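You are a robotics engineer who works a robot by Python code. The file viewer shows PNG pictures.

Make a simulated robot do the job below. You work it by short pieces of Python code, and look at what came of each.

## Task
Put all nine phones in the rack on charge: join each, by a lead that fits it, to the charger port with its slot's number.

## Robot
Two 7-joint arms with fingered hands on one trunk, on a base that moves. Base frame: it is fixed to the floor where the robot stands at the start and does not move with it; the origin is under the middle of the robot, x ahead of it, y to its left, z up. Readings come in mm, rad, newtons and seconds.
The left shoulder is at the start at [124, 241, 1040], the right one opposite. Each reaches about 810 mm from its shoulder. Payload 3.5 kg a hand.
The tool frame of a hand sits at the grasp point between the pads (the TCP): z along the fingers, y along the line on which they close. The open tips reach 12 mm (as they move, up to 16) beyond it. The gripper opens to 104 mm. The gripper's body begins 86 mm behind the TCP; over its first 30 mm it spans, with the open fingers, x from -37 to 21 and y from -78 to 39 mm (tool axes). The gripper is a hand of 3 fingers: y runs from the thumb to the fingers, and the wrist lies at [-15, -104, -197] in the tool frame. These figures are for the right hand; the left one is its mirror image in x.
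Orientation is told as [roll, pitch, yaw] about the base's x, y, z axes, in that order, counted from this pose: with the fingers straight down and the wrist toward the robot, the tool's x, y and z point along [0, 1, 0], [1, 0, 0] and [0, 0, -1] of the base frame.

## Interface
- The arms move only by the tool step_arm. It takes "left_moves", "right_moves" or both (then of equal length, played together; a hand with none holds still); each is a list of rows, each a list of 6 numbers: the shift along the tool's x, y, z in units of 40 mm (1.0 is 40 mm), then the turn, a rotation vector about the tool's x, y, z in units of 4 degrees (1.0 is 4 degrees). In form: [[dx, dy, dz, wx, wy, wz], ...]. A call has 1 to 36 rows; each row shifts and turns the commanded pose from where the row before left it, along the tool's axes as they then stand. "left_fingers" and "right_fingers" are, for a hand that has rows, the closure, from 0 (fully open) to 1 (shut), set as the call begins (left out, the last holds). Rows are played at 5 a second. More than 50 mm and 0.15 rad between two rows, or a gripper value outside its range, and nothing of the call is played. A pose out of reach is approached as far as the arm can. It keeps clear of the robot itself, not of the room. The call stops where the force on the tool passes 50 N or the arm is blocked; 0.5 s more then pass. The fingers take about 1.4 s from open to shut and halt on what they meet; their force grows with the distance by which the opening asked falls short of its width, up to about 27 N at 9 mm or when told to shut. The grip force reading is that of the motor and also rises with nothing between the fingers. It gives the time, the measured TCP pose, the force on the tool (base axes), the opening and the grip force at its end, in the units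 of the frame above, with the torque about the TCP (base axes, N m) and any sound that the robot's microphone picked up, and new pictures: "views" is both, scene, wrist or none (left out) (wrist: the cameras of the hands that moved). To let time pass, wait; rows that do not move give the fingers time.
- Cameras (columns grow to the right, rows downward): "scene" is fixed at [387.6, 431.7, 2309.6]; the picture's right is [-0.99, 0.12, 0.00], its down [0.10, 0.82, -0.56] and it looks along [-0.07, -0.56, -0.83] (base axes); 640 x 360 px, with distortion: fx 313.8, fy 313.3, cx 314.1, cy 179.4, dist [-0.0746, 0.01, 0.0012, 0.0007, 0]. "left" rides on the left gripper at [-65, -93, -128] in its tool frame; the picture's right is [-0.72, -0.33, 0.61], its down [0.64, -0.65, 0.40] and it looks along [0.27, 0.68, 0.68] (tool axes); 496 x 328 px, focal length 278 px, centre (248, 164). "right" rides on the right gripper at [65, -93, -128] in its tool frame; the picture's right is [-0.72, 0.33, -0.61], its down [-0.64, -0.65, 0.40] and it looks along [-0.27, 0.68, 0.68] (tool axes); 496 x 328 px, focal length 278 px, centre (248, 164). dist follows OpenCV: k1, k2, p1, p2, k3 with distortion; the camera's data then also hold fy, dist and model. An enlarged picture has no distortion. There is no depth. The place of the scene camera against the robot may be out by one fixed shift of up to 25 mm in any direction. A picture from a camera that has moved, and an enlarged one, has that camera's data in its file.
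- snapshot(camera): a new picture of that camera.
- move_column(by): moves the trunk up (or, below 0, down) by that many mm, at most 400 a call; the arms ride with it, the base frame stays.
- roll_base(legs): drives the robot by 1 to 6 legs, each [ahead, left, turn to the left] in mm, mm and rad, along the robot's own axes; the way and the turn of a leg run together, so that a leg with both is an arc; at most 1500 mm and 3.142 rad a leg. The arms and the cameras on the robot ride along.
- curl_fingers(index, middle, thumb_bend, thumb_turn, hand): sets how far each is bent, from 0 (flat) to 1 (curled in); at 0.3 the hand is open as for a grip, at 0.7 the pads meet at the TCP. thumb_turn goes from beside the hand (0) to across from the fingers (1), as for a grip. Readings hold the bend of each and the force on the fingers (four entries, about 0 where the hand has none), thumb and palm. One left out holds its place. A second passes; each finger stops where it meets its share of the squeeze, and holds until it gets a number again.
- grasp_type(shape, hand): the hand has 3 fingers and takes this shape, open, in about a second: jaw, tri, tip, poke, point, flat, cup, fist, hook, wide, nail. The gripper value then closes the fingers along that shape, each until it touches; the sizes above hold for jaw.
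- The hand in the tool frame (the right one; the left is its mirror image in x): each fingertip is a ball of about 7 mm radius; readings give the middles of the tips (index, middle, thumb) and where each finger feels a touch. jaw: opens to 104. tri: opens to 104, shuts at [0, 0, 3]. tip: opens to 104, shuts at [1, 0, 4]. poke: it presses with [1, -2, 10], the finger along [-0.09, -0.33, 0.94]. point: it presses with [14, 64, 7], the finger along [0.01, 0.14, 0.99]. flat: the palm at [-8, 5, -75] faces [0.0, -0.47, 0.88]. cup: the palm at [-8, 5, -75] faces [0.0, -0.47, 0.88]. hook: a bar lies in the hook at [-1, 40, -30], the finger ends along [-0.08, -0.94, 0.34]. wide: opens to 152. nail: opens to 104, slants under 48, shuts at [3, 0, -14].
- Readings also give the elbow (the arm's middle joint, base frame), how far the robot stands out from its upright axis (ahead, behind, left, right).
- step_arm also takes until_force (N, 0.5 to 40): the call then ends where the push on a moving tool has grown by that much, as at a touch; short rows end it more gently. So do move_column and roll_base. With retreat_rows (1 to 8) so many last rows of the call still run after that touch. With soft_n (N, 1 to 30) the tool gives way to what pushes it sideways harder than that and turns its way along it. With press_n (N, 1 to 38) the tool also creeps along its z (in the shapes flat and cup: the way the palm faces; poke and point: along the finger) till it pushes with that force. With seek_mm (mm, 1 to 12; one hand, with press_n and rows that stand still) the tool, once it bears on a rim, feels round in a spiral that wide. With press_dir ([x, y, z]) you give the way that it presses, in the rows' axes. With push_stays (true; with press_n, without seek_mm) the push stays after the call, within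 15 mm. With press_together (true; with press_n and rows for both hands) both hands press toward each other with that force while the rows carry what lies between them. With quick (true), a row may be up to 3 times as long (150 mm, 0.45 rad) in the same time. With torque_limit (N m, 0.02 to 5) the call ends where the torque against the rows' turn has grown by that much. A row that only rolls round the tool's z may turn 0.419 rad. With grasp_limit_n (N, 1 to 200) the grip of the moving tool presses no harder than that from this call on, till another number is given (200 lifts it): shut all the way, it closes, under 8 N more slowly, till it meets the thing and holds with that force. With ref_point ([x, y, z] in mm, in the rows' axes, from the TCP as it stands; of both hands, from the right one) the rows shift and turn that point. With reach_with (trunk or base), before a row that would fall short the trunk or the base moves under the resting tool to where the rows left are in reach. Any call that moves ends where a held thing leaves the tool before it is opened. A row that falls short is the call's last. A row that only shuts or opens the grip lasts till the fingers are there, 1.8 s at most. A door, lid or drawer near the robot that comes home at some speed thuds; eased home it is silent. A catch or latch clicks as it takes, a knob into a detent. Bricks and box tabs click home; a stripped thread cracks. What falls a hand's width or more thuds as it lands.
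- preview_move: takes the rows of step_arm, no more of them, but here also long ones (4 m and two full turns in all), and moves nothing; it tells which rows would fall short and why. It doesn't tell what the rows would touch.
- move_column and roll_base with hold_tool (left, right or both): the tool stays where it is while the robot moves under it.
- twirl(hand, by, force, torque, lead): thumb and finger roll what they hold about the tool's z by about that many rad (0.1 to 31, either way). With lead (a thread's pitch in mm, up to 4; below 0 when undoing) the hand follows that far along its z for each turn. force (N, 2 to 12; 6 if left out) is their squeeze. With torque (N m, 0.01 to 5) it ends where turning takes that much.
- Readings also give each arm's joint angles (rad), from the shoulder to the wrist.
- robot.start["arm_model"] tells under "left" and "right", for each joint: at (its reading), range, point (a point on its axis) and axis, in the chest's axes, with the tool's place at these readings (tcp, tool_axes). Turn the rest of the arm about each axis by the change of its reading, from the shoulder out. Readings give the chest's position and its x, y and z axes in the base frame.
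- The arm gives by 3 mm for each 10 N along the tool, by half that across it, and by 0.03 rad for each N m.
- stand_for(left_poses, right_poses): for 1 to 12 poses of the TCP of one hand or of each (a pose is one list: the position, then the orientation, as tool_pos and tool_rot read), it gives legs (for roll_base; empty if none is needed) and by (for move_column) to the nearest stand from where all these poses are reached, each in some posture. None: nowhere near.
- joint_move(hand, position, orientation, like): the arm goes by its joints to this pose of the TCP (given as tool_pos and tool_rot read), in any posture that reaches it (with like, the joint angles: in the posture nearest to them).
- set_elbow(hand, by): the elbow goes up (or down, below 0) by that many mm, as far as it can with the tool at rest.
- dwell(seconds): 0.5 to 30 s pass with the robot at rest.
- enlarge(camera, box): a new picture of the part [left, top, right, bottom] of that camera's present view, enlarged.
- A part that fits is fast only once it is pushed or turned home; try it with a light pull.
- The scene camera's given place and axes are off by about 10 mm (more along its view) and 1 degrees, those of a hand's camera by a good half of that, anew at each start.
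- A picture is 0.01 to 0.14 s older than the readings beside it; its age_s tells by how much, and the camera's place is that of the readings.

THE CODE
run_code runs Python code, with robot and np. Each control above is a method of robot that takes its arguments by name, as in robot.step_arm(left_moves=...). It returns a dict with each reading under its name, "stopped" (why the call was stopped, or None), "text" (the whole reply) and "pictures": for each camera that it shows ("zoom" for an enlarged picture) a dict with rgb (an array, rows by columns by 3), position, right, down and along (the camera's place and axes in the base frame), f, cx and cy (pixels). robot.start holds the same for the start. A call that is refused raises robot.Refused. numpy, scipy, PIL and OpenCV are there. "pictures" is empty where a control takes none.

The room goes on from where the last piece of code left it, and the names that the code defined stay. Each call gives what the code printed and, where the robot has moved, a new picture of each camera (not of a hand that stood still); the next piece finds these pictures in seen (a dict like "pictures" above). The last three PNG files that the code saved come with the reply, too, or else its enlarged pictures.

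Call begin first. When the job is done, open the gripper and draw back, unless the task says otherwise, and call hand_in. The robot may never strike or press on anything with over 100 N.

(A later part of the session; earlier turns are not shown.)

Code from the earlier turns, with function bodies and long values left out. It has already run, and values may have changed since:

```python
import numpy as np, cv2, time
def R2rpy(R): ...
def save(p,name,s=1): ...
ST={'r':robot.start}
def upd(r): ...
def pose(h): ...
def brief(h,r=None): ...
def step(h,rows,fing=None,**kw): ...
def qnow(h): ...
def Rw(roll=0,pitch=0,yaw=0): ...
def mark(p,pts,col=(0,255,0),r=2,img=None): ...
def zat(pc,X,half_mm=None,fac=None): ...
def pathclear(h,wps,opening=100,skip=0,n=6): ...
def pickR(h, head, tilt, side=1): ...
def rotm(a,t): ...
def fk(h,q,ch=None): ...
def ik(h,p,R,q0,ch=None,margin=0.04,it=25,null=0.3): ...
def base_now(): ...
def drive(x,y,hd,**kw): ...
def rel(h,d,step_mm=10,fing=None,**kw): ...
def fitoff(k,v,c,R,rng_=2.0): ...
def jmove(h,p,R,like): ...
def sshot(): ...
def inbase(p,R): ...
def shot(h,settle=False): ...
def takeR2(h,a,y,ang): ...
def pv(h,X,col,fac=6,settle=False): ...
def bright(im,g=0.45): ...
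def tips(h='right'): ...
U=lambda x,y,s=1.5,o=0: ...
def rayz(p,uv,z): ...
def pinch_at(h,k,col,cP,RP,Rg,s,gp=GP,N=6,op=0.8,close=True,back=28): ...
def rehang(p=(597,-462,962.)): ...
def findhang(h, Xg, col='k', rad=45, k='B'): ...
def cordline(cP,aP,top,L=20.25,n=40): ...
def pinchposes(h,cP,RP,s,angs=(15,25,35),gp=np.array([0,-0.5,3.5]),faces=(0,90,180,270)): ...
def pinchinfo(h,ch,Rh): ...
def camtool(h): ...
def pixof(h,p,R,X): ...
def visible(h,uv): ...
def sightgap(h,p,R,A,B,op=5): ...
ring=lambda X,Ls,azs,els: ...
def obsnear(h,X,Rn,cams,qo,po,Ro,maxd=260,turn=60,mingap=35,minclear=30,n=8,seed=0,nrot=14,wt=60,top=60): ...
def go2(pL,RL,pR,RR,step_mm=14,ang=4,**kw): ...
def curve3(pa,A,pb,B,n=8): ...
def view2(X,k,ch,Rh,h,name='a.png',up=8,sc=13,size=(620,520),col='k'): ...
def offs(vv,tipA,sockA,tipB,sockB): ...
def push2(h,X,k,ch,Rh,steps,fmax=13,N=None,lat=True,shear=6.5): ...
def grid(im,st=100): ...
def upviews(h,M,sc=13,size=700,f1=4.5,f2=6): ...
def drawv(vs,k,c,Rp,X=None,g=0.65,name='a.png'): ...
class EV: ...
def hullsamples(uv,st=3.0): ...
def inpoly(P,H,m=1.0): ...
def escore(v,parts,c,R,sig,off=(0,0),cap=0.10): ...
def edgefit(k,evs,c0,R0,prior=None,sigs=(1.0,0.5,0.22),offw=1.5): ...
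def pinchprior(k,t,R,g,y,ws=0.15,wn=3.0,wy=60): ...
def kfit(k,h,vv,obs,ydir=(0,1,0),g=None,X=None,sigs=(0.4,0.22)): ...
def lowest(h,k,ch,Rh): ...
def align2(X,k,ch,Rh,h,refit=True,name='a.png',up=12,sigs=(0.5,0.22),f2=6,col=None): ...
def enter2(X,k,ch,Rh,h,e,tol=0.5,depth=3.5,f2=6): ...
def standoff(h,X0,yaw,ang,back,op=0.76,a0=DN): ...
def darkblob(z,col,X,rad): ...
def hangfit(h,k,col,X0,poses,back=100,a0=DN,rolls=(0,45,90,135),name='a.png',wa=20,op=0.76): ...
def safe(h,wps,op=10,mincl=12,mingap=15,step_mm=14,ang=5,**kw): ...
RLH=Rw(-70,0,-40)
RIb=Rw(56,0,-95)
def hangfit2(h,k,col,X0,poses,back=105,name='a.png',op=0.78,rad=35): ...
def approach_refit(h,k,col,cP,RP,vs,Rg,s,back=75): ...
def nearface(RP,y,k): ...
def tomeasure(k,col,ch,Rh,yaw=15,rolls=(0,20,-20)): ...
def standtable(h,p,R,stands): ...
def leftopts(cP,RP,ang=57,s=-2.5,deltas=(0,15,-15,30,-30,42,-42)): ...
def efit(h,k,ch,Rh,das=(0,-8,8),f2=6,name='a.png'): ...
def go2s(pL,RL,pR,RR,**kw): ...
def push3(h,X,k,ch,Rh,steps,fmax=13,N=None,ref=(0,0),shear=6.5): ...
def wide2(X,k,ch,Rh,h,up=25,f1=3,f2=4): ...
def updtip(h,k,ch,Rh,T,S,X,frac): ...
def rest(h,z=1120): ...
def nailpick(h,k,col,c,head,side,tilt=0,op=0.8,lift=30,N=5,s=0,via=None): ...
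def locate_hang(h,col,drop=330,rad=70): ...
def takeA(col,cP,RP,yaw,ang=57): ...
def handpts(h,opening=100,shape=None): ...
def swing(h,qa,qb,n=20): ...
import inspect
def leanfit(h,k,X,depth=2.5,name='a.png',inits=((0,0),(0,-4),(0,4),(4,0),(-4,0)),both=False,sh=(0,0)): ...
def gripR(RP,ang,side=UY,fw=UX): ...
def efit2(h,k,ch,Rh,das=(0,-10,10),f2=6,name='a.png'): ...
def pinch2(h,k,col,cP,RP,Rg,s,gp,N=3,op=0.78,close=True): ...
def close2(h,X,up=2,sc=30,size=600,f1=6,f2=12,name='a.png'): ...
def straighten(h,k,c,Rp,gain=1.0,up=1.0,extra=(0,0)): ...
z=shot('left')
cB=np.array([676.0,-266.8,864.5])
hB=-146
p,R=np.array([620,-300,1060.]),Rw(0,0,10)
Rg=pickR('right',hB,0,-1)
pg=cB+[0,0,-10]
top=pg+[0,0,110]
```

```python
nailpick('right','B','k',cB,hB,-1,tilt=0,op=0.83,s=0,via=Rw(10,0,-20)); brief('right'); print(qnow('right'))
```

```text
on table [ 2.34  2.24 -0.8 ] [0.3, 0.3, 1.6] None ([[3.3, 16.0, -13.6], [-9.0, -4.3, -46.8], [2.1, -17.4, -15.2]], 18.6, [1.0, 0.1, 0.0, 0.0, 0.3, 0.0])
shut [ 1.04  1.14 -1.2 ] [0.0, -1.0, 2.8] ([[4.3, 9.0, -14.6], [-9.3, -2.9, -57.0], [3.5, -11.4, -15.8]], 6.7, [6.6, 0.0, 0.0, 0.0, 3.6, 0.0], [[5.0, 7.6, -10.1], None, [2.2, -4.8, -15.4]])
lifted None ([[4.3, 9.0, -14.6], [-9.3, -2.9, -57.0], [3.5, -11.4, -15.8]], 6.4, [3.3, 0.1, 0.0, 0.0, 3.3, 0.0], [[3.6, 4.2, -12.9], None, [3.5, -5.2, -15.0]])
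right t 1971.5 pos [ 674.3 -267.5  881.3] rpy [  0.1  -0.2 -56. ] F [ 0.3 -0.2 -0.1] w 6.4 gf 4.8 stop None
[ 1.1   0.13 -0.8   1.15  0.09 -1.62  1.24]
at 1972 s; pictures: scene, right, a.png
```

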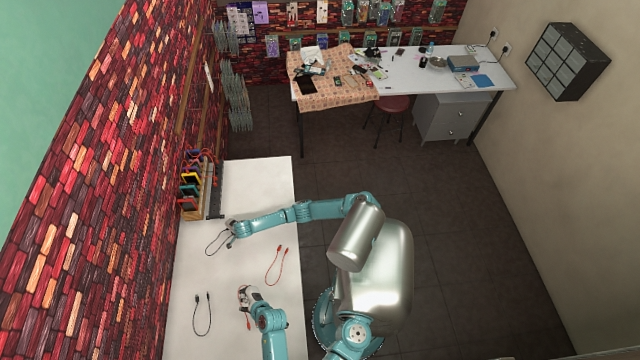

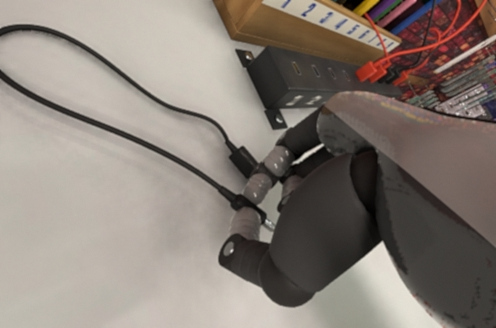

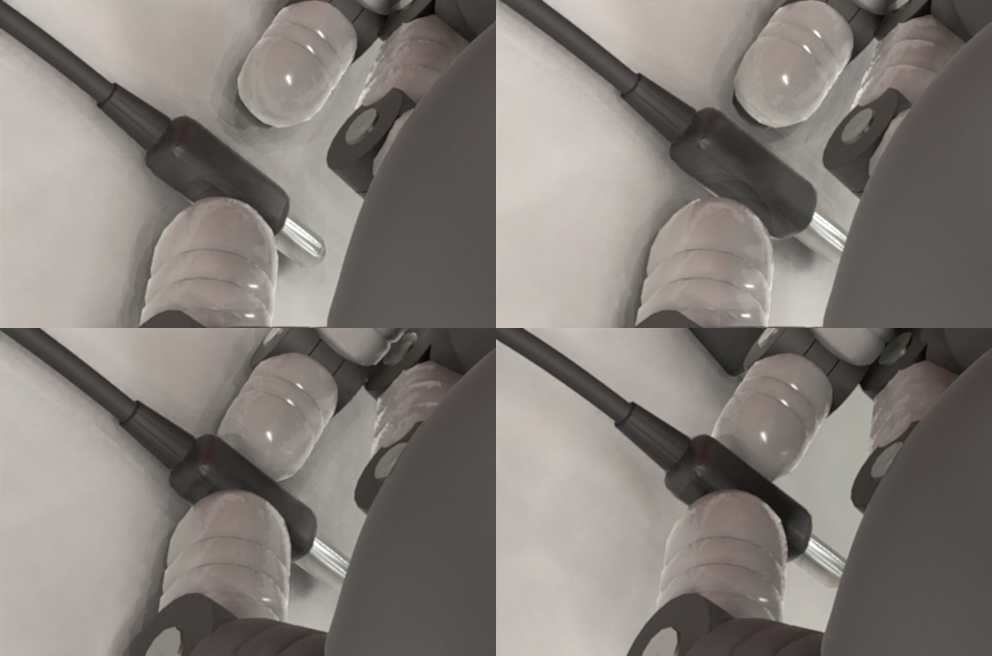

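```python
r=safe('right',[(np.array([665,-262,980.]),Rw(0,0,-45)),(np.array([630,-255,1080.]),Rw(-15,0,0)),(np.array([590,-245,1180.]),Rw(-40,0,40)),(np.array([572,-240,1280.]),Rw(-62,0,62))],op=10,step_mm=16,grasp_limit_n=6); brief('right'); print(tips('right'),qnow('right'))
drive(100,-240,0,hold_tool='right'); brief('right')
r=safe('right',[inbase([470,20,1280],Rw(-65,0,95))],op=10); brief('right'); print(tips('right'),qnow('right'))
r=upd(robot.dwell(seconds=1.5)); X0=locate_hang('right','k')
```

```text
right t 1978.9 pos [ 574.7 -239.3 1281.7] rpy [-62.    0.   61.5] F [ 0.7  0.8 -0.3] w 4.8 gf 6.2 stop None
([[2.6, 9.1, -14.1], [-9.3, -3.6, -58.2], [1.2, -11.6, -14.8]], 4.8, [5.0, 0.2, 0.0, 0.0, 4.9, 0.0], [[2.7, 3.3, -12.2], None, [1.2, -4.9, -13.7]]) [ 1.58  0.67 -0.63  2.04  1.07 -1.48 -0.65]
base [101.6, -233.2, -0.001] None
right t 1988.6 pos [ 574.7 -237.9 1280.8] rpy [-61.8   0.   61.9] F [-0.1 -0.5  0.3] w 4.7 gf 6.3 stop None
right t 1990.5 pos [ 570.  -214.2 1279.9] rpy [-64.9  -0.1  94.8] F [ 0.3 -0.6  0.3] w 4.7 gf 6.2 stop None
([[2.6, 9.1, -14.1], [-8.4, -2.4, -58.8], [1.2, -11.6, -14.8]], 4.7, [5.1, 0.0, 0.0, 0.0, 4.9, 0.0], [[2.8, 4.4, -12.1], None, [1.6, -4.9, -13.4]]) [ 1.75  0.36 -0.91  2.12  0.97 -1.39 -0.39]
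hanging plug near [ 542.1 -215.3  943.9]
at 1992 s; pictures: scene, right, left, b.png
```

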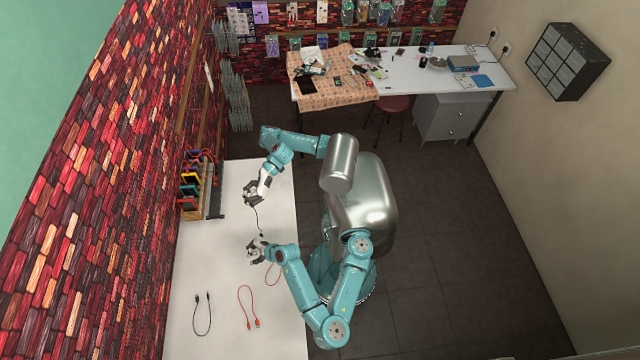

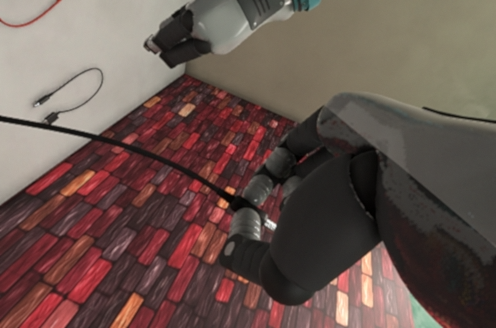

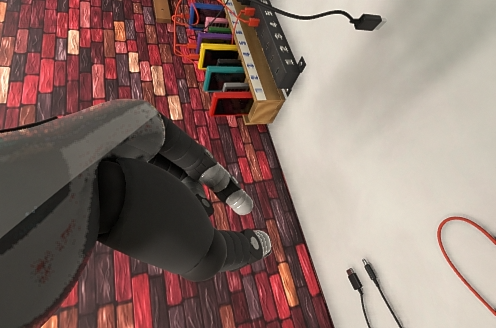

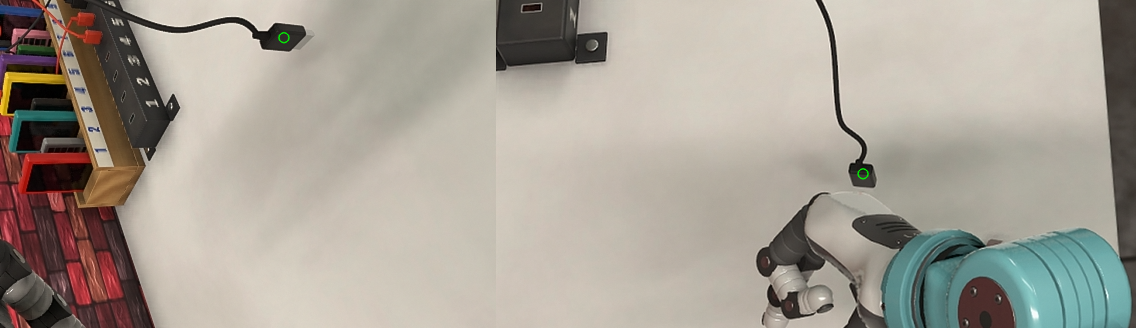

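```python
r=rel('right',[50,-45,0],8); r=upd(robot.dwell(seconds=1.5)); X0=X0+[50,-45,0]
cP,RP,vs=hangfit2('left','A','k',X0,((-135,50),(-100,45)),rad=25); print(qnow('left'))
opts=leftopts(cP,RP)
```

```text
standoff 0.0 141 178 [ 1.55  0.88 -1.5   2.09  1.97 -0.64 -1.73]
standoff 0.0 141 155 [ 1.55  0.61 -1.49  2.37  0.72 -0.98 -0.07]
-780.4 [ 590.41 -258.51  945.98] [-0.02  0.03 -1.  ] face 76 [ 0.11 -0.   -0.15  0.07]
-780.3 [ 590.47 -258.61  945.93] [-0.02  0.03 -1.  ] face 76 [ 0.09 -0.02 -0.12  0.11]
-735.7 [ 591.03 -260.6   946.92] [-0.13  0.31 -0.94] face 153 [ 1.36 -0.39 -1.14  0.11]
[ 1.54  0.61 -1.47  2.37  0.74 -1.   -0.09]
0 delta 0 rpy [  56.    2. -104.] cl 76 jm 0.42 gap 202 [ 1.37  0.6  -1.6   2.09  0.4  -0.67 -0.24]
1 delta 15 rpy [  55.    1. -119.] cl 76 jm 0.54 gap 198 [ 1.54  0.65 -1.76  1.98  0.92 -0.3  -0.74]
2 delta -15 rpy [ 56.   2. -89.] cl 76 jm 0.38 gap 206 [ 1.35  0.48 -1.63  2.13  0.17 -1.03  0.06]
3 delta 30 rpy [  55.    1. -134.] cl 76 jm 0.72 gap 197 [ 1.46  0.65 -1.62  1.8   2.03 -0.46 -1.99]
4 delta -30 rpy [ 57.   2. -74.] cl 76 jm 0.42 gap 186 [ 1.41  0.31 -1.71  2.09  0.11 -1.37  0.3 ]
5 delta 42 rpy [  55.    0. -146.] cl 76 jm 0.63 gap 198 [ 1.38  0.59 -1.48  1.62  2.24 -0.77 -2.33]
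6 delta -42 rpy [ 57.   2. -62.] cl 76 jm 0.43 gap 168 [ 1.57  0.14 -1.86  2.    0.23 -1.57  0.59]
at 2001 s; pictures: scene, right, left, a.png
```

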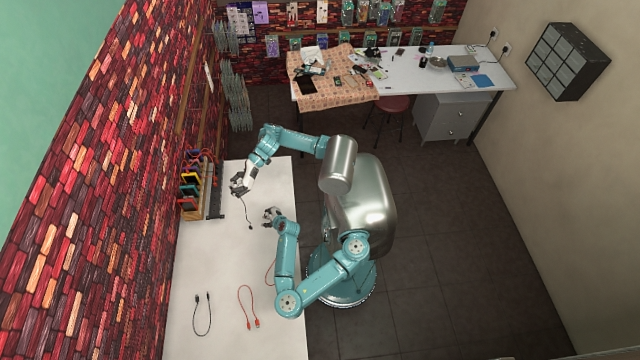

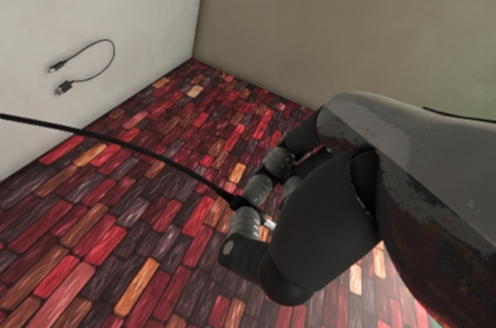

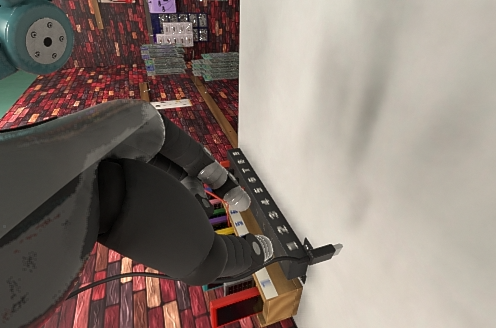

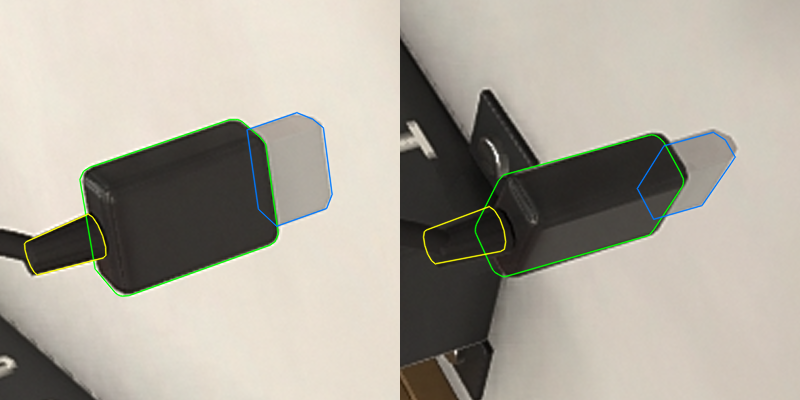

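```python
t0,R0=pose('right'); b=base_now(); drive(100,b[1]+170,b[2]); r=upd(robot.dwell(seconds=2.5)); t1,R1=pose('right'); Q=R1@R0.T
cP=t1+Q@(cP-t0); RP=Q@RP; print(cP)
v=pv('left',cP,'k',4,True); o=fitoff('A',v,cP,RP,2.4); print(o); save(v.draw('A',cP,RP,o),'b.png')
if np.linalg.norm(o)<2: chA,RhA=takeA('k',cP,RP,-105); brief('left')
```

```text
base [103.8, -65.0, -0.002] None
[ 923.92  -93.54 1139.  ]
[-1.95 -3.16]
at 2007 s; pictures: scene, right, left, b.png
```

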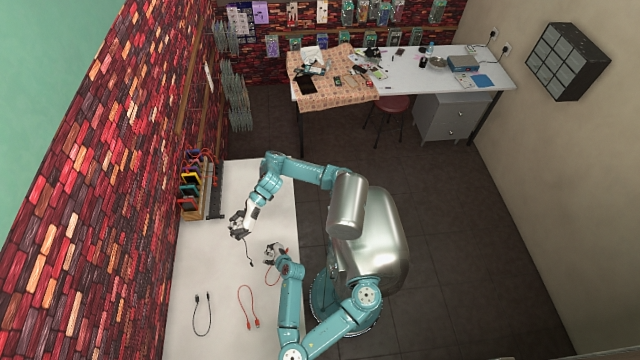

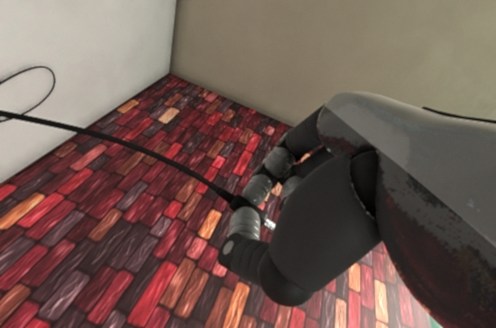

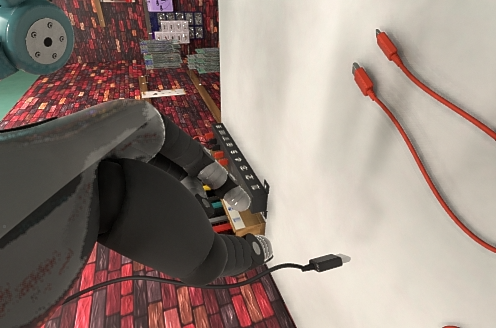

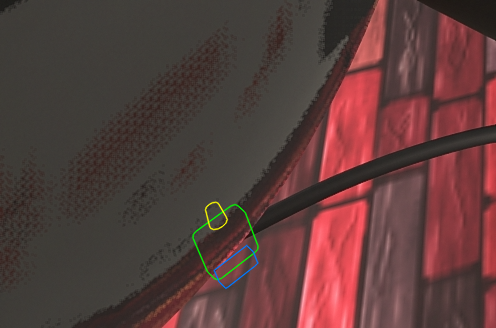

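```python
R0=np.array([[0,1,0],[1,0,0],[0,0,-1.]]).T
print(np.degrees(R2rpy(pose('right')[1])),np.degrees(ST['r']['right_tool_rot']),pose('right')[1].round(2), Rw(0,0,0))
q=qnow('right'); print(fk('right',q)[0] if True else '', pose('right')[0])
```

```text
[-64.86  -0.11  94.6 ] [-64.86  -0.11  94.6 ] [[-0.42 -0.08  0.9 ]
 [-0.03  1.    0.07]
 [-0.91  0.   -0.42]] [[ 0.  1.  0.]
 [ 1.  0.  0.]
 [ 0.  0. -1.]]
[ 620.38  -89.3  1280.48] [ 619.5  -88.2 1279.6]
at 2007 s; pictures: none, as the robot has not moved
```

```python
X0=np.array([593,-92,946.])
cP,RP,vs=hangfit2('left','A','k',X0,((-105,45),(-135,50)),rad=21); print(qnow('left'))
fa=np.degrees(np.arctan2(RP[1,2],RP[0,2]))%180-180; print(fa)
```

```text
standoff 0.0 148 155 [ 1.57  0.67 -1.49  2.35  0.84 -0.88 -0.22]
standoff 0.0 143 176 [ 1.6   0.88 -1.56  2.08  2.02 -0.61 -1.75]
-534.4 [589.07 -86.05 945.81] [-0.02  0.03 -1.  ] face 38 [ 0.36  0.48 -0.21 -0.06]
-534.0 [588.78 -85.7  945.95] [-0.01  0.03 -1.  ] face 38 [ 0.22  0.41 -0.22  0.1 ]
-533.7 [588.82 -85.37 946.23] [-0.02  0.03 -1.  ] face 39 [ 0.28  0.08 -0.17 -0.12]
[ 1.56  0.88 -1.51  2.08  1.99 -0.63 -1.74]
-141.54028155750717
at 2011 s; pictures: scene, left, a.png
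```

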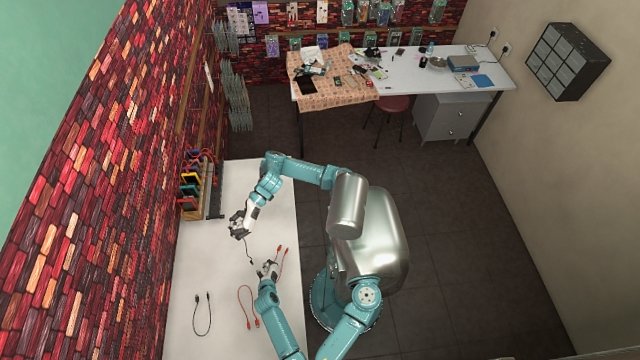

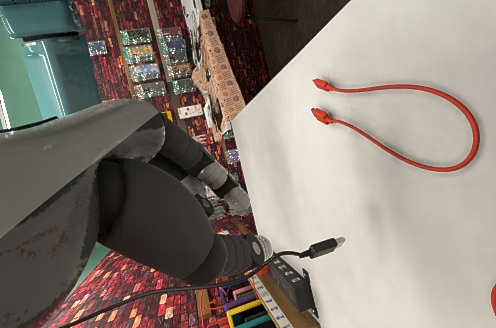

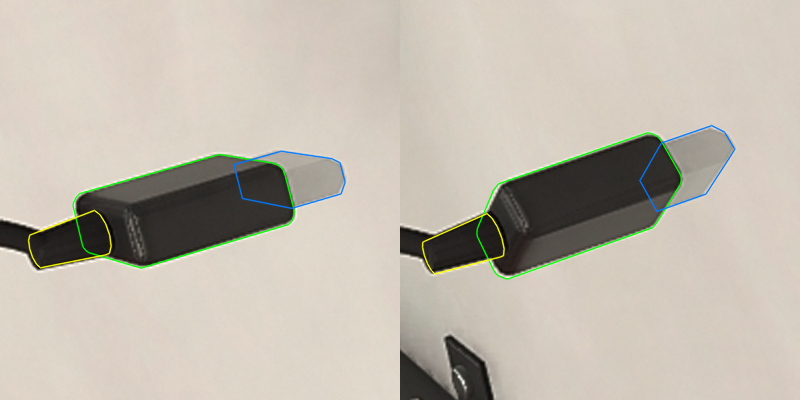

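```python
chA,RhA=takeA('k',cP,RP,-135); brief('left')
```

```text
tool err [-0.53  0.35  1.02] image off [-1.    0.33] total [0.4  0.47 0.55]
([[-0.7, 7.7, 4.4], [8.5, -2.7, -51.8], [-0.2, -12.2, 2.6]], 0.9, [3.7, 0.0, 0.0, 0.0, 3.6, 0.0], [[-1.1, 2.4, 5.1], None, [-0.7, -4.9, 2.9]])
([[-0.7, 7.7, 4.4], [9.6, -2.9, -52.8], [-0.2, -12.2, 2.6]], 0.9, [3.6, 0.0, 0.0, 0.0, 3.7, 0.0], [[-1.0, 2.0, 5.1], None, [-0.6, -5.4, 2.8]])
([[-0.9, 7.5, 5.5], [9.8, -2.5, -55.8], [-0.2, -11.2, 2.5]], 0.3, [6.1, 0.0, 0.1, 0.1, 6.1, 0.0], [[-0.9, 1.1, 3.0], None, [-0.9, -5.6, 3.0]]) [ 1.4   0.66 -1.52  1.81  1.98 -0.53 -1.97]
left t 2020.8 pos [585.2 -83.3 952.1] rpy [  55.1    0.6 -135. ] F [ 0.   0.7 -0.2] w 0.3 gf 6.1 stop None
at 2021 s; pictures: scene, left, a.png
```

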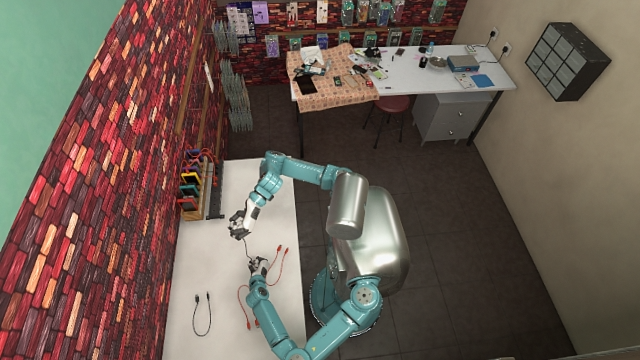

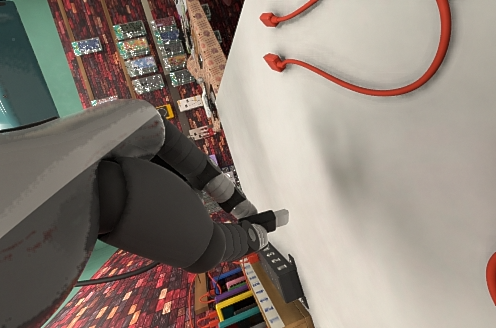

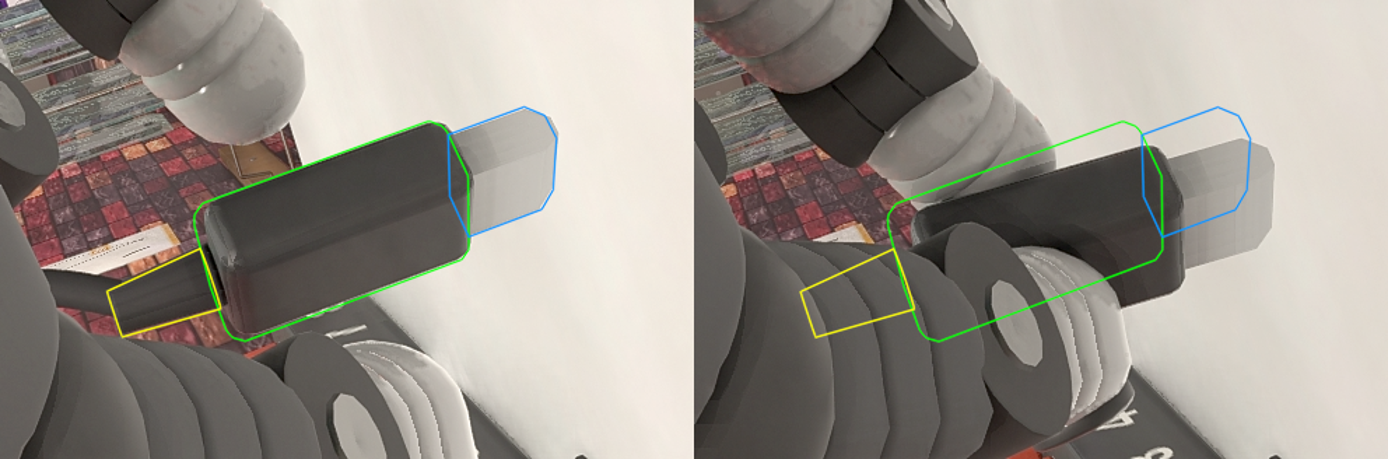

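```python
def swap_hang(side):
    safe('left',[inbase([505,90,1020],RIb)],op=10,step_mm=16)
    safe('right',[inbase([520,-110,1130],Rw(0,0,40))],op=10,step_mm=16); print(qnow('right'))
    safe('left',[inbase([505,90,1120],Rw(0,0,-70)),inbase([498,50,1200],RLH)],op=10,step_mm=16); print(qnow('left'))
    safe('right',[inbase([495,-50,1000],Rw(50,-5,15))],op=10,step_mm=16); print(qnow('right'))
    safe('left',[inbase([470,16,1280],RLH)],op=10,step_mm=16); print(qnow('left'),tips('left'),tips('right'))
swap_hang(-1)
t,R=pose('left'); tail=t+R@(chA-RhA[:,0]*25); print('A tail',tail,'dir',-R@RhA[:,0]); brief('right')
```

```text
[ 1.5   0.53 -0.78  1.78  1.24 -1.67  0.34]
[ 1.56  0.65 -1.08  1.4   2.4  -1.1   0.38]
[ 0.73  0.58 -0.54  1.96  1.15 -1.01  0.78]
[ 1.73  0.62 -1.09  1.48  2.38 -1.05  0.59] ([[-2.0, 7.0, 4.8], [9.0, -1.7, -58.5], [-0.2, -11.2, 2.5]], 0.2, [6.5, 0.1, 0.0, 0.0, 6.5, 0.0], [[-0.6, 1.1, 3.9], None, [-1.4, -6.2, 3.2]]) ([[3.6, 7.7, -12.4], [-8.4, -2.4, -58.8], [2.5, -10.2, -14.9]], 4.1, [5.1, 0.0, 0.0, 0.0, 5.1, 0.0], [[3.6, 4.0, -12.9], None, [2.6, -5.7, -14.0]])
A tail [ 579.96  -38.83 1267.41] dir [ 0.5   0.59 -0.64]
right t 2038.4 pos [ 600.7 -114.1  999.5] rpy [49.8 -5.2 14.6] F [ 0.  -0.2 -0.4] w 4.1 gf 5.7 stop None
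at 2038 s; pictures: scene, right, left
```

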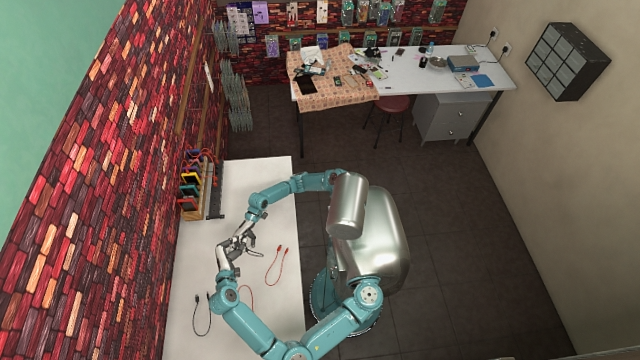

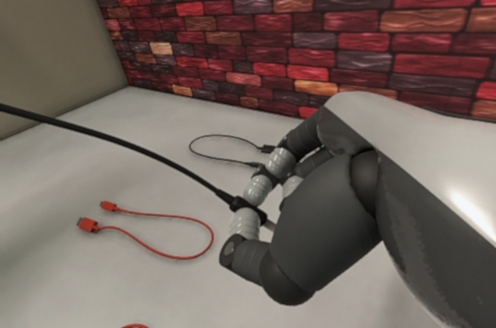

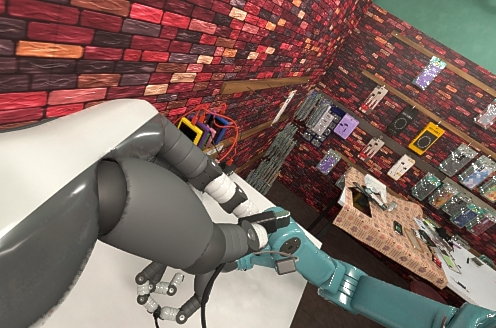

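```python
Rr=Rw(70,-5,15); gN=np.array([3,-1.3,-13.7]); pr_=np.array([597,-20,950.])-Rr@gN
r=safe('right',[(pr_,Rr)],op=10,step_mm=10); print(qnow('right'),tips('right')[2],r['right_wrist_force'],ST['r']['left_wrist_force'])
r=step('right',[[0.0]*6]*6,0.72); t,R=pose('right'); ims=[shot('right')['rgb']]
r=safe('right',[(t-R[:,2]*45+[0,0,-8],R)],op=30,step_mm=7); ims.append(shot('right')['rgb'])
r=safe('right',[(t-R[:,2]*110+[0,0,30],Rw(35,0,20))],op=30,step_mm=12); brief('right')
r=upd(robot.grasp_type(shape='tip',hand='right')); r=step('right',[[0.0]*6]*6,0.78,grasp_limit_n=5); r=upd(robot.dwell(seconds=1.5)); save(np.hstack(ims),'a.png')
X0=locate_hang('left','k',drop=335,rad=60)
```

```text
[ 0.58  0.3  -0.62  1.68  1.29 -0.7   0.52] [5.4, 0.0, 0.0, 0.0, 5.3, 0.0] [0.3, -0.2, 0.3] [-1.2, -0.5, 0.0]
right t 2048.5 pos [ 622.4 -110.4 1011.7] rpy [34.7  0.1 19.8] F [ 0.7 -0.2  0.4] w 28.7 gf 0.1 stop None
hanging plug near [581.5 -43.7 949.9]
at 2055 s; pictures: scene, right, a.png, b.png
```

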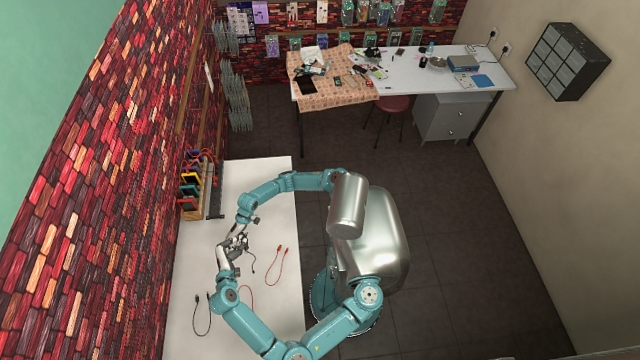

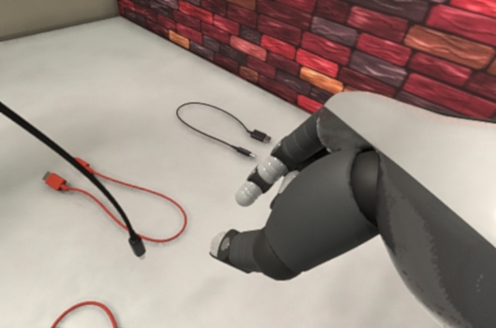

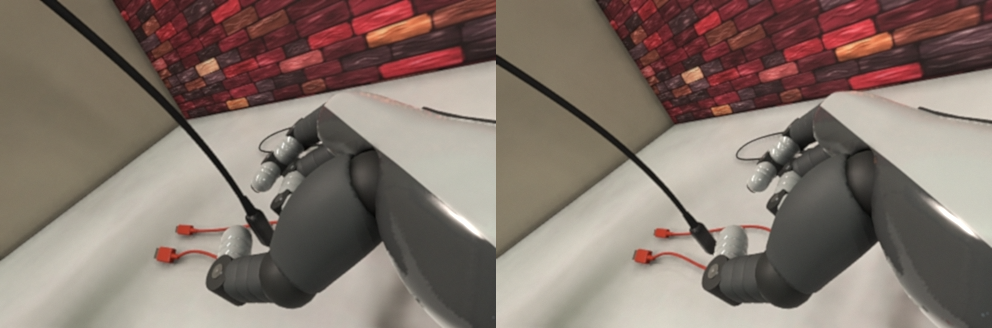

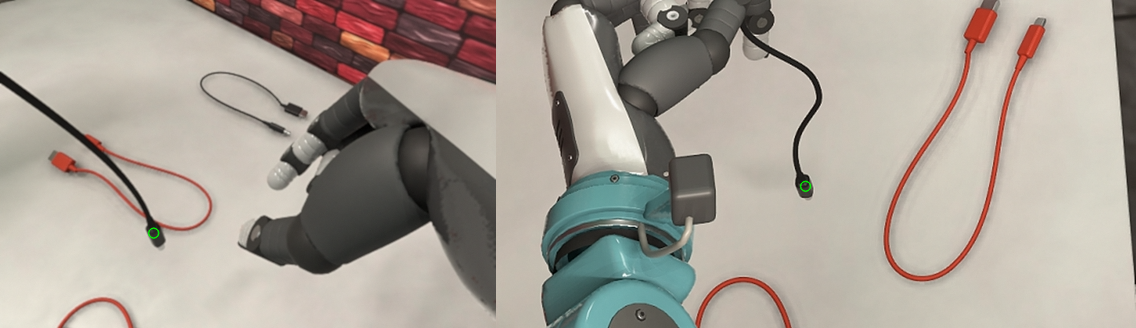

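```python
r=safe('right',[(np.array([580,-170,1040.]),Rw(0,0,40)),(np.array([525,-120,1040.]),Rw(-30,0,70))],op=25,step_mm=18); print(qnow('right'))
cP,RP,vs=hangfit2('right','B','k',X0,((60,40),(105,35)),rad=21); print(qnow('right'))
opts=pinchposes('right',cP,RP,-5,angs=(18,25))
```

```text
[ 1.33  0.56 -1.07  2.39  0.85 -1.56  0.18]
standoff 0.0 160 133 [ 1.6   0.09 -1.48  2.14  0.6  -1.75  0.6 ]
standoff 0.0 162 127 [ 1.58  0.63 -1.35  2.23  1.2  -0.97 -0.37]
-461.2 [582.2  -43.94 948.29] [-0.  0. -1.] face 170 [ 0.11 -0.04 -0.22 -0.04]
-461.2 [582.15 -43.96 948.31] [-0.  0. -1.] face 170 [ 0.11 -0.07 -0.24 -0.02]
-461.1 [582.2  -43.94 948.27] [-0.  0. -1.] face 171 [ 0.12 -0.03 -0.21 -0.03]
[ 1.52  0.63 -1.3   2.24  1.19 -1.   -0.39]
0 face 0 ang 18 rpy [-18.   0. -10.] cl 85 jm 0.29 cord [-2.6, 2.0, 7.7] gap 65 [ 1.92 -0.11 -1.91  1.54  1.22 -1.64  1.73]
1 face 0 ang 25 rpy [-25.   0. -10.] cl 85 jm 0.19 cord [0.8, 6.7, 15.7] gap 63 [ 1.93 -0.21 -1.95  1.43  1.27 -1.68  1.64]
2 face 180 ang 18 rpy [-18.  -0. 170.] cl 85 jm 0.38 cord [-4.2, 1.0, 6.3] gap 88 [ 1.65  0.07 -1.61  0.92  2.25 -1.63 -2.23]
3 face 180 ang 25 rpy [-25.  -0. 170.] cl 85 jm 0.43 cord [0.3, 5.9, 15.1] gap 104 [ 1.59  0.16 -1.5   1.02  2.2  -1.58 -2.27]
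4 face 270 ang 18 rpy [-18.  -0.  80.] cl 85 jm 0.63 cord [-4.1, 1.4, 6.6] gap 99 [ 1.44  0.44 -1.37  1.89  1.07 -1.07 -0.04]
5 face 270 ang 25 rpy [-25.  -0.  80.] cl 85 jm 0.55 cord [0.5, 6.1, 15.1] gap 112 [ 1.42  0.44 -1.4   1.97  0.89 -1.09  0.02]
at 2064 s; pictures: scene, right, a.png
```

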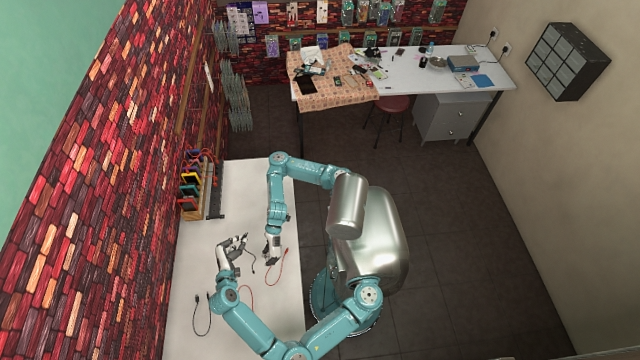

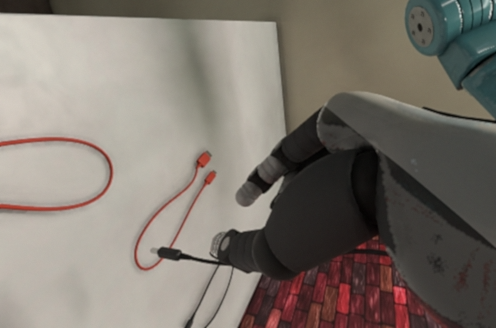

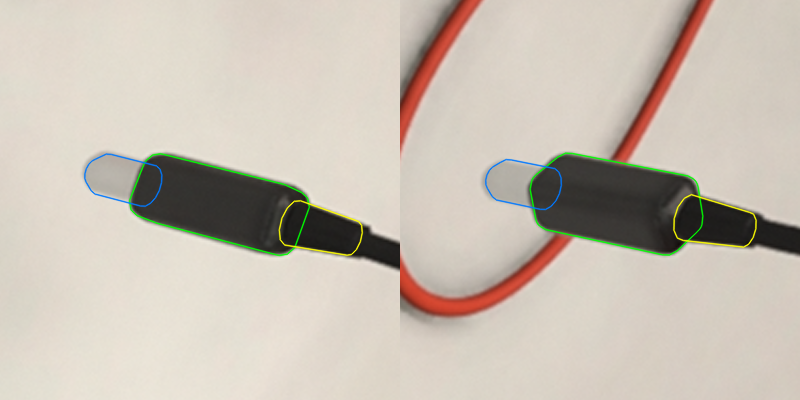

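```python
yy=RP@rotm([1,0,0],np.radians(270))[:,2]; Rg=takeR2('right',RP[:,0],yy,23)
cP,RP,vs=approach_refit('right','B','k',cP,RP,vs,Rg,-5)
yy=max([RP[:,1],-RP[:,1],RP[:,2],-RP[:,2]],key=lambda w:w@Rg[:,1]); Rg=takeR2('right',RP[:,0],yy,23); print(np.degrees(R2rpy(Rg)))
chB,RhB=pinch_at('right','B','k',cP,RP,Rg,-5,gp=np.array([0,-0.5,3.5]),N=3,op=0.78); print(chB,RhB.round(2),qnow('right'))
```

```text
refit [-0.23 -0.18  0.1 ] [-0.01 -0.   -1.  ] roll change 1 [ 0.21 -0.23 -0.14 -0.04 -0.24  0.29]
[-22.49   0.09  81.69]
tool err [ 1.18 -0.21  0.9 ] image off [1.36 4.76] total [-2.84 -2.88  1.99]
now [-2.72 -3.25  0.92]
([[1.1, 4.1, 4.3], [-9.2, -3.4, -52.5], [0.1, -5.5, 2.9]], 0.0, [0.0, 0.1, 0.1, 0.0, 0.1, 0.0], [[2.9, 4.9, -13.0], None, [2.1, -5.2, -12.9]])
([[1.1, 4.1, 4.3], [-8.8, -4.0, -53.0], [0.1, -5.5, 2.9]], 0.0, [0.0, 0.0, 0.1, 0.0, 0.0, 0.0], [[2.9, 4.9, -13.0], None, [2.1, -5.2, -12.9]])
[-0.78 -3.76  9.02] [[ 0.39  0.   -0.92]
 [-0.    1.    0.  ]
 [ 0.92  0.    0.39]] [ 1.43  0.45 -1.39  1.93  0.98 -1.06 -0.04]
at 2076 s; pictures: scene, right, b.png, a.png
```

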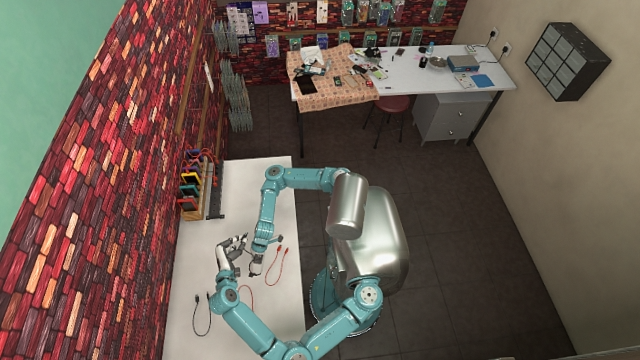

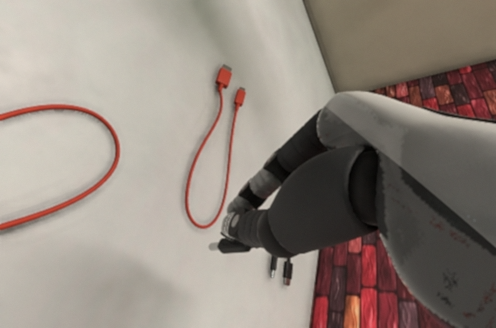

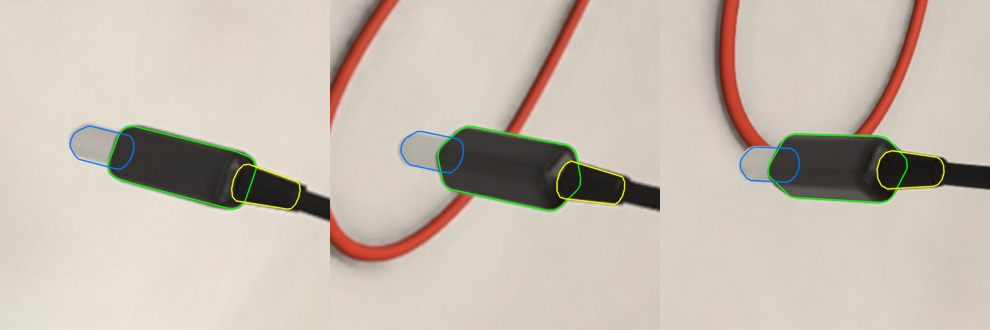

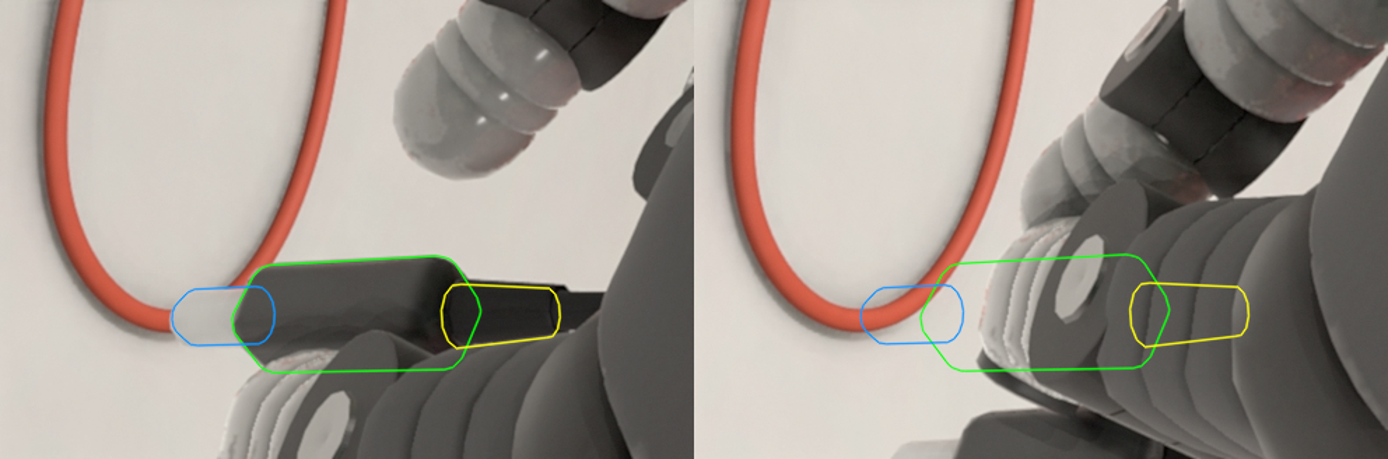

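```python
t,R=pose('right'); r=safe('right',[(t+[-35,3,12],R)],op=10,step_mm=7); r=step('right',[[0.0]*6]*5,0.78); r=upd(robot.dwell(seconds=1.5))
cP,RP,vs=hangfit2('right','B','k',cP,((60,45),(105,42)),rad=15); print(qnow('right'))
zs=zat(sshot(),cP+[0,0,130],fac=8); save(mark(zs,[cP+[0,0,h_] for h_ in range(0,330,30)],r=2),'b.png',1.5)
```

```text
standoff 0.1 106 147 [ 1.64  0.04 -1.57  2.15  0.55 -1.79  0.65]
standoff 0.0 154 158 [ 1.67  0.69 -1.54  2.35  0.95 -0.84 -0.2 ]
-475.2 [581.41 -44.18 947.99] [ 0.01  0.01 -1.  ] face 89 [-0.16 -0.03  0.17  0.09]
-475.2 [581.48 -44.15 947.92] [ 0.01  0.01 -1.  ] face 89 [-0.16  0.01  0.19  0.07]
-474.8 [581.44 -44.17 948.03] [ 0.01  0.01 -1.  ] face 179 [-0.23 -0.04  0.12  0.07]
[ 1.62  0.69 -1.49  2.35  0.95 -0.87 -0.24]
at 2089 s; pictures: scene, right, a.png, b.png
```

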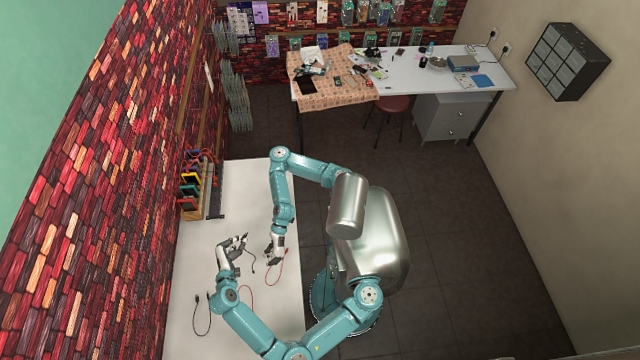

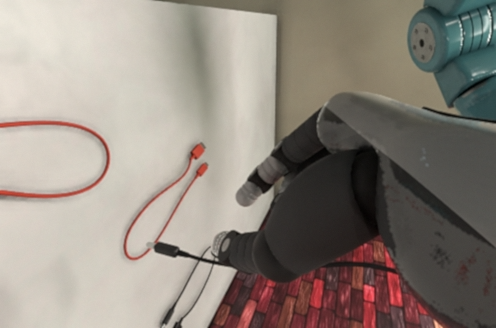

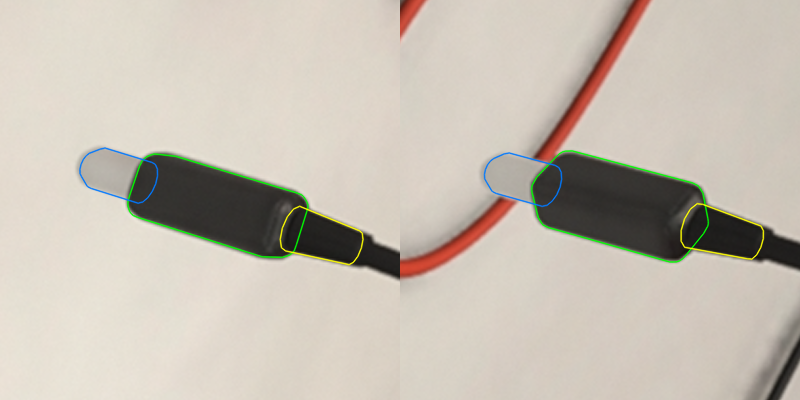

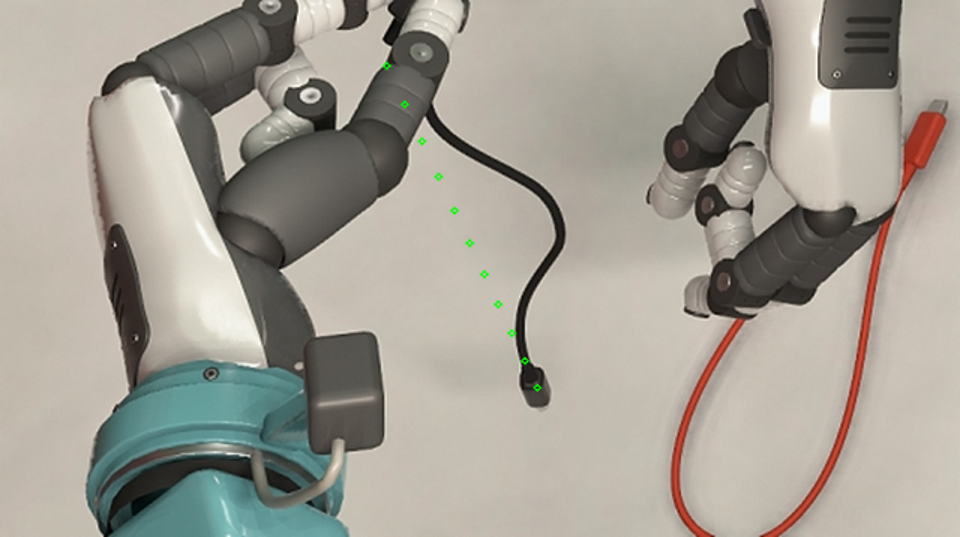

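```python
yy=max([RP[:,1],-RP[:,1],RP[:,2],-RP[:,2]],key=lambda w:w[1]); Rg=takeR2('right',RP[:,0],yy,33); print(np.degrees(R2rpy(Rg)))
cP,RP,vs=approach_refit('right','B','k',cP,RP,vs,Rg,-5,back=50)
yy=max([RP[:,1],-RP[:,1],RP[:,2],-RP[:,2]],key=lambda w:w@Rg[:,1]); Rg=takeR2('right',RP[:,0],yy,33)
chB,RhB=pinch2('right','B','k',cP,RP,Rg,-4.5,np.array([0,-0.5,3.5]),close=False); print(chB,qnow('right'))
```

```text
[-33.48  -0.49  89.47]
refit [ 0.51 -0.35 -0.02] [ 0.01  0.01 -1.  ] roll change -1 [-0.28 -0.36  0.31 -0.48  0.02  1.01]
tool err [-0.18 -0.34  0.05] image off [0.38 0.01] total [-0.46 -0.23 -0.17]
[ 1.98 -0.71  7.1 ] [ 1.49  0.5  -1.54  2.04  0.79 -0.93 -0.02]
at 2094 s; pictures: scene, right, b.png, a.png
```

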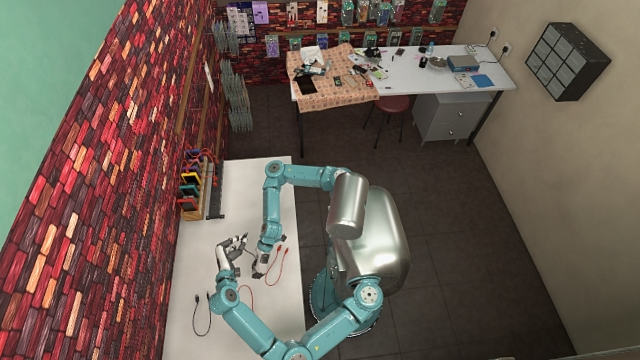

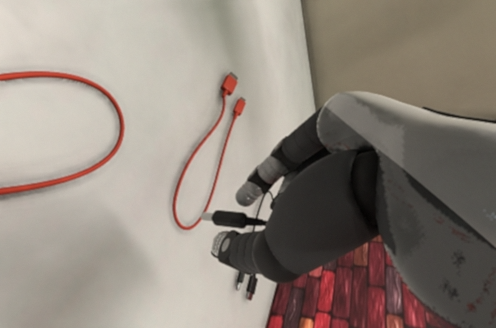

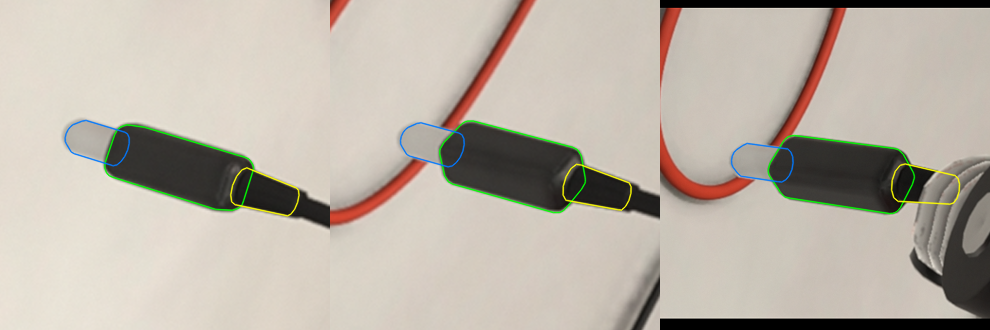

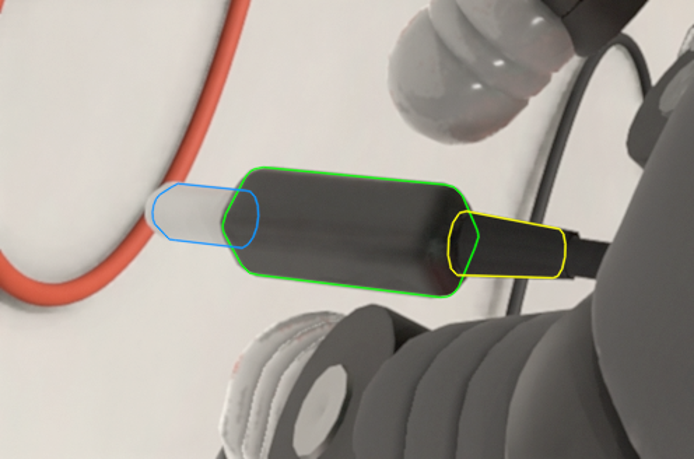

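```python
r=step('right',[[0.0]*6]*4,1.0,grasp_limit_n=3); print(tips('right')); v=pv('right',cP,'k',5,True); print(tips('right')); t,R=pose('right')
save(bright(v.draw('B',t+R@chB,R@RhB,(0,0)),0.7),'a.png',1.4)
```

```text
([[0.8, 6.9, 4.5], [-9.2, -2.6, -51.9], [-0.7, -11.6, 3.3]], 3.8, [3.4, 0.1, 0.1, 0.1, 3.4, 0.0], [[0.8, 2.9, 4.2], None, [-0.1, -5.9, 3.7]])
([[0.8, 6.9, 4.5], [-9.2, -2.6, -51.9], [-0.7, -11.6, 3.3]], 3.4, [3.4, 0.1, 0.0, 0.0, 3.4, 0.0], [[1.0, 2.9, 3.7], None, [0.2, -5.6, 3.3]])
at 2096 s; pictures: scene, right, a.png
```

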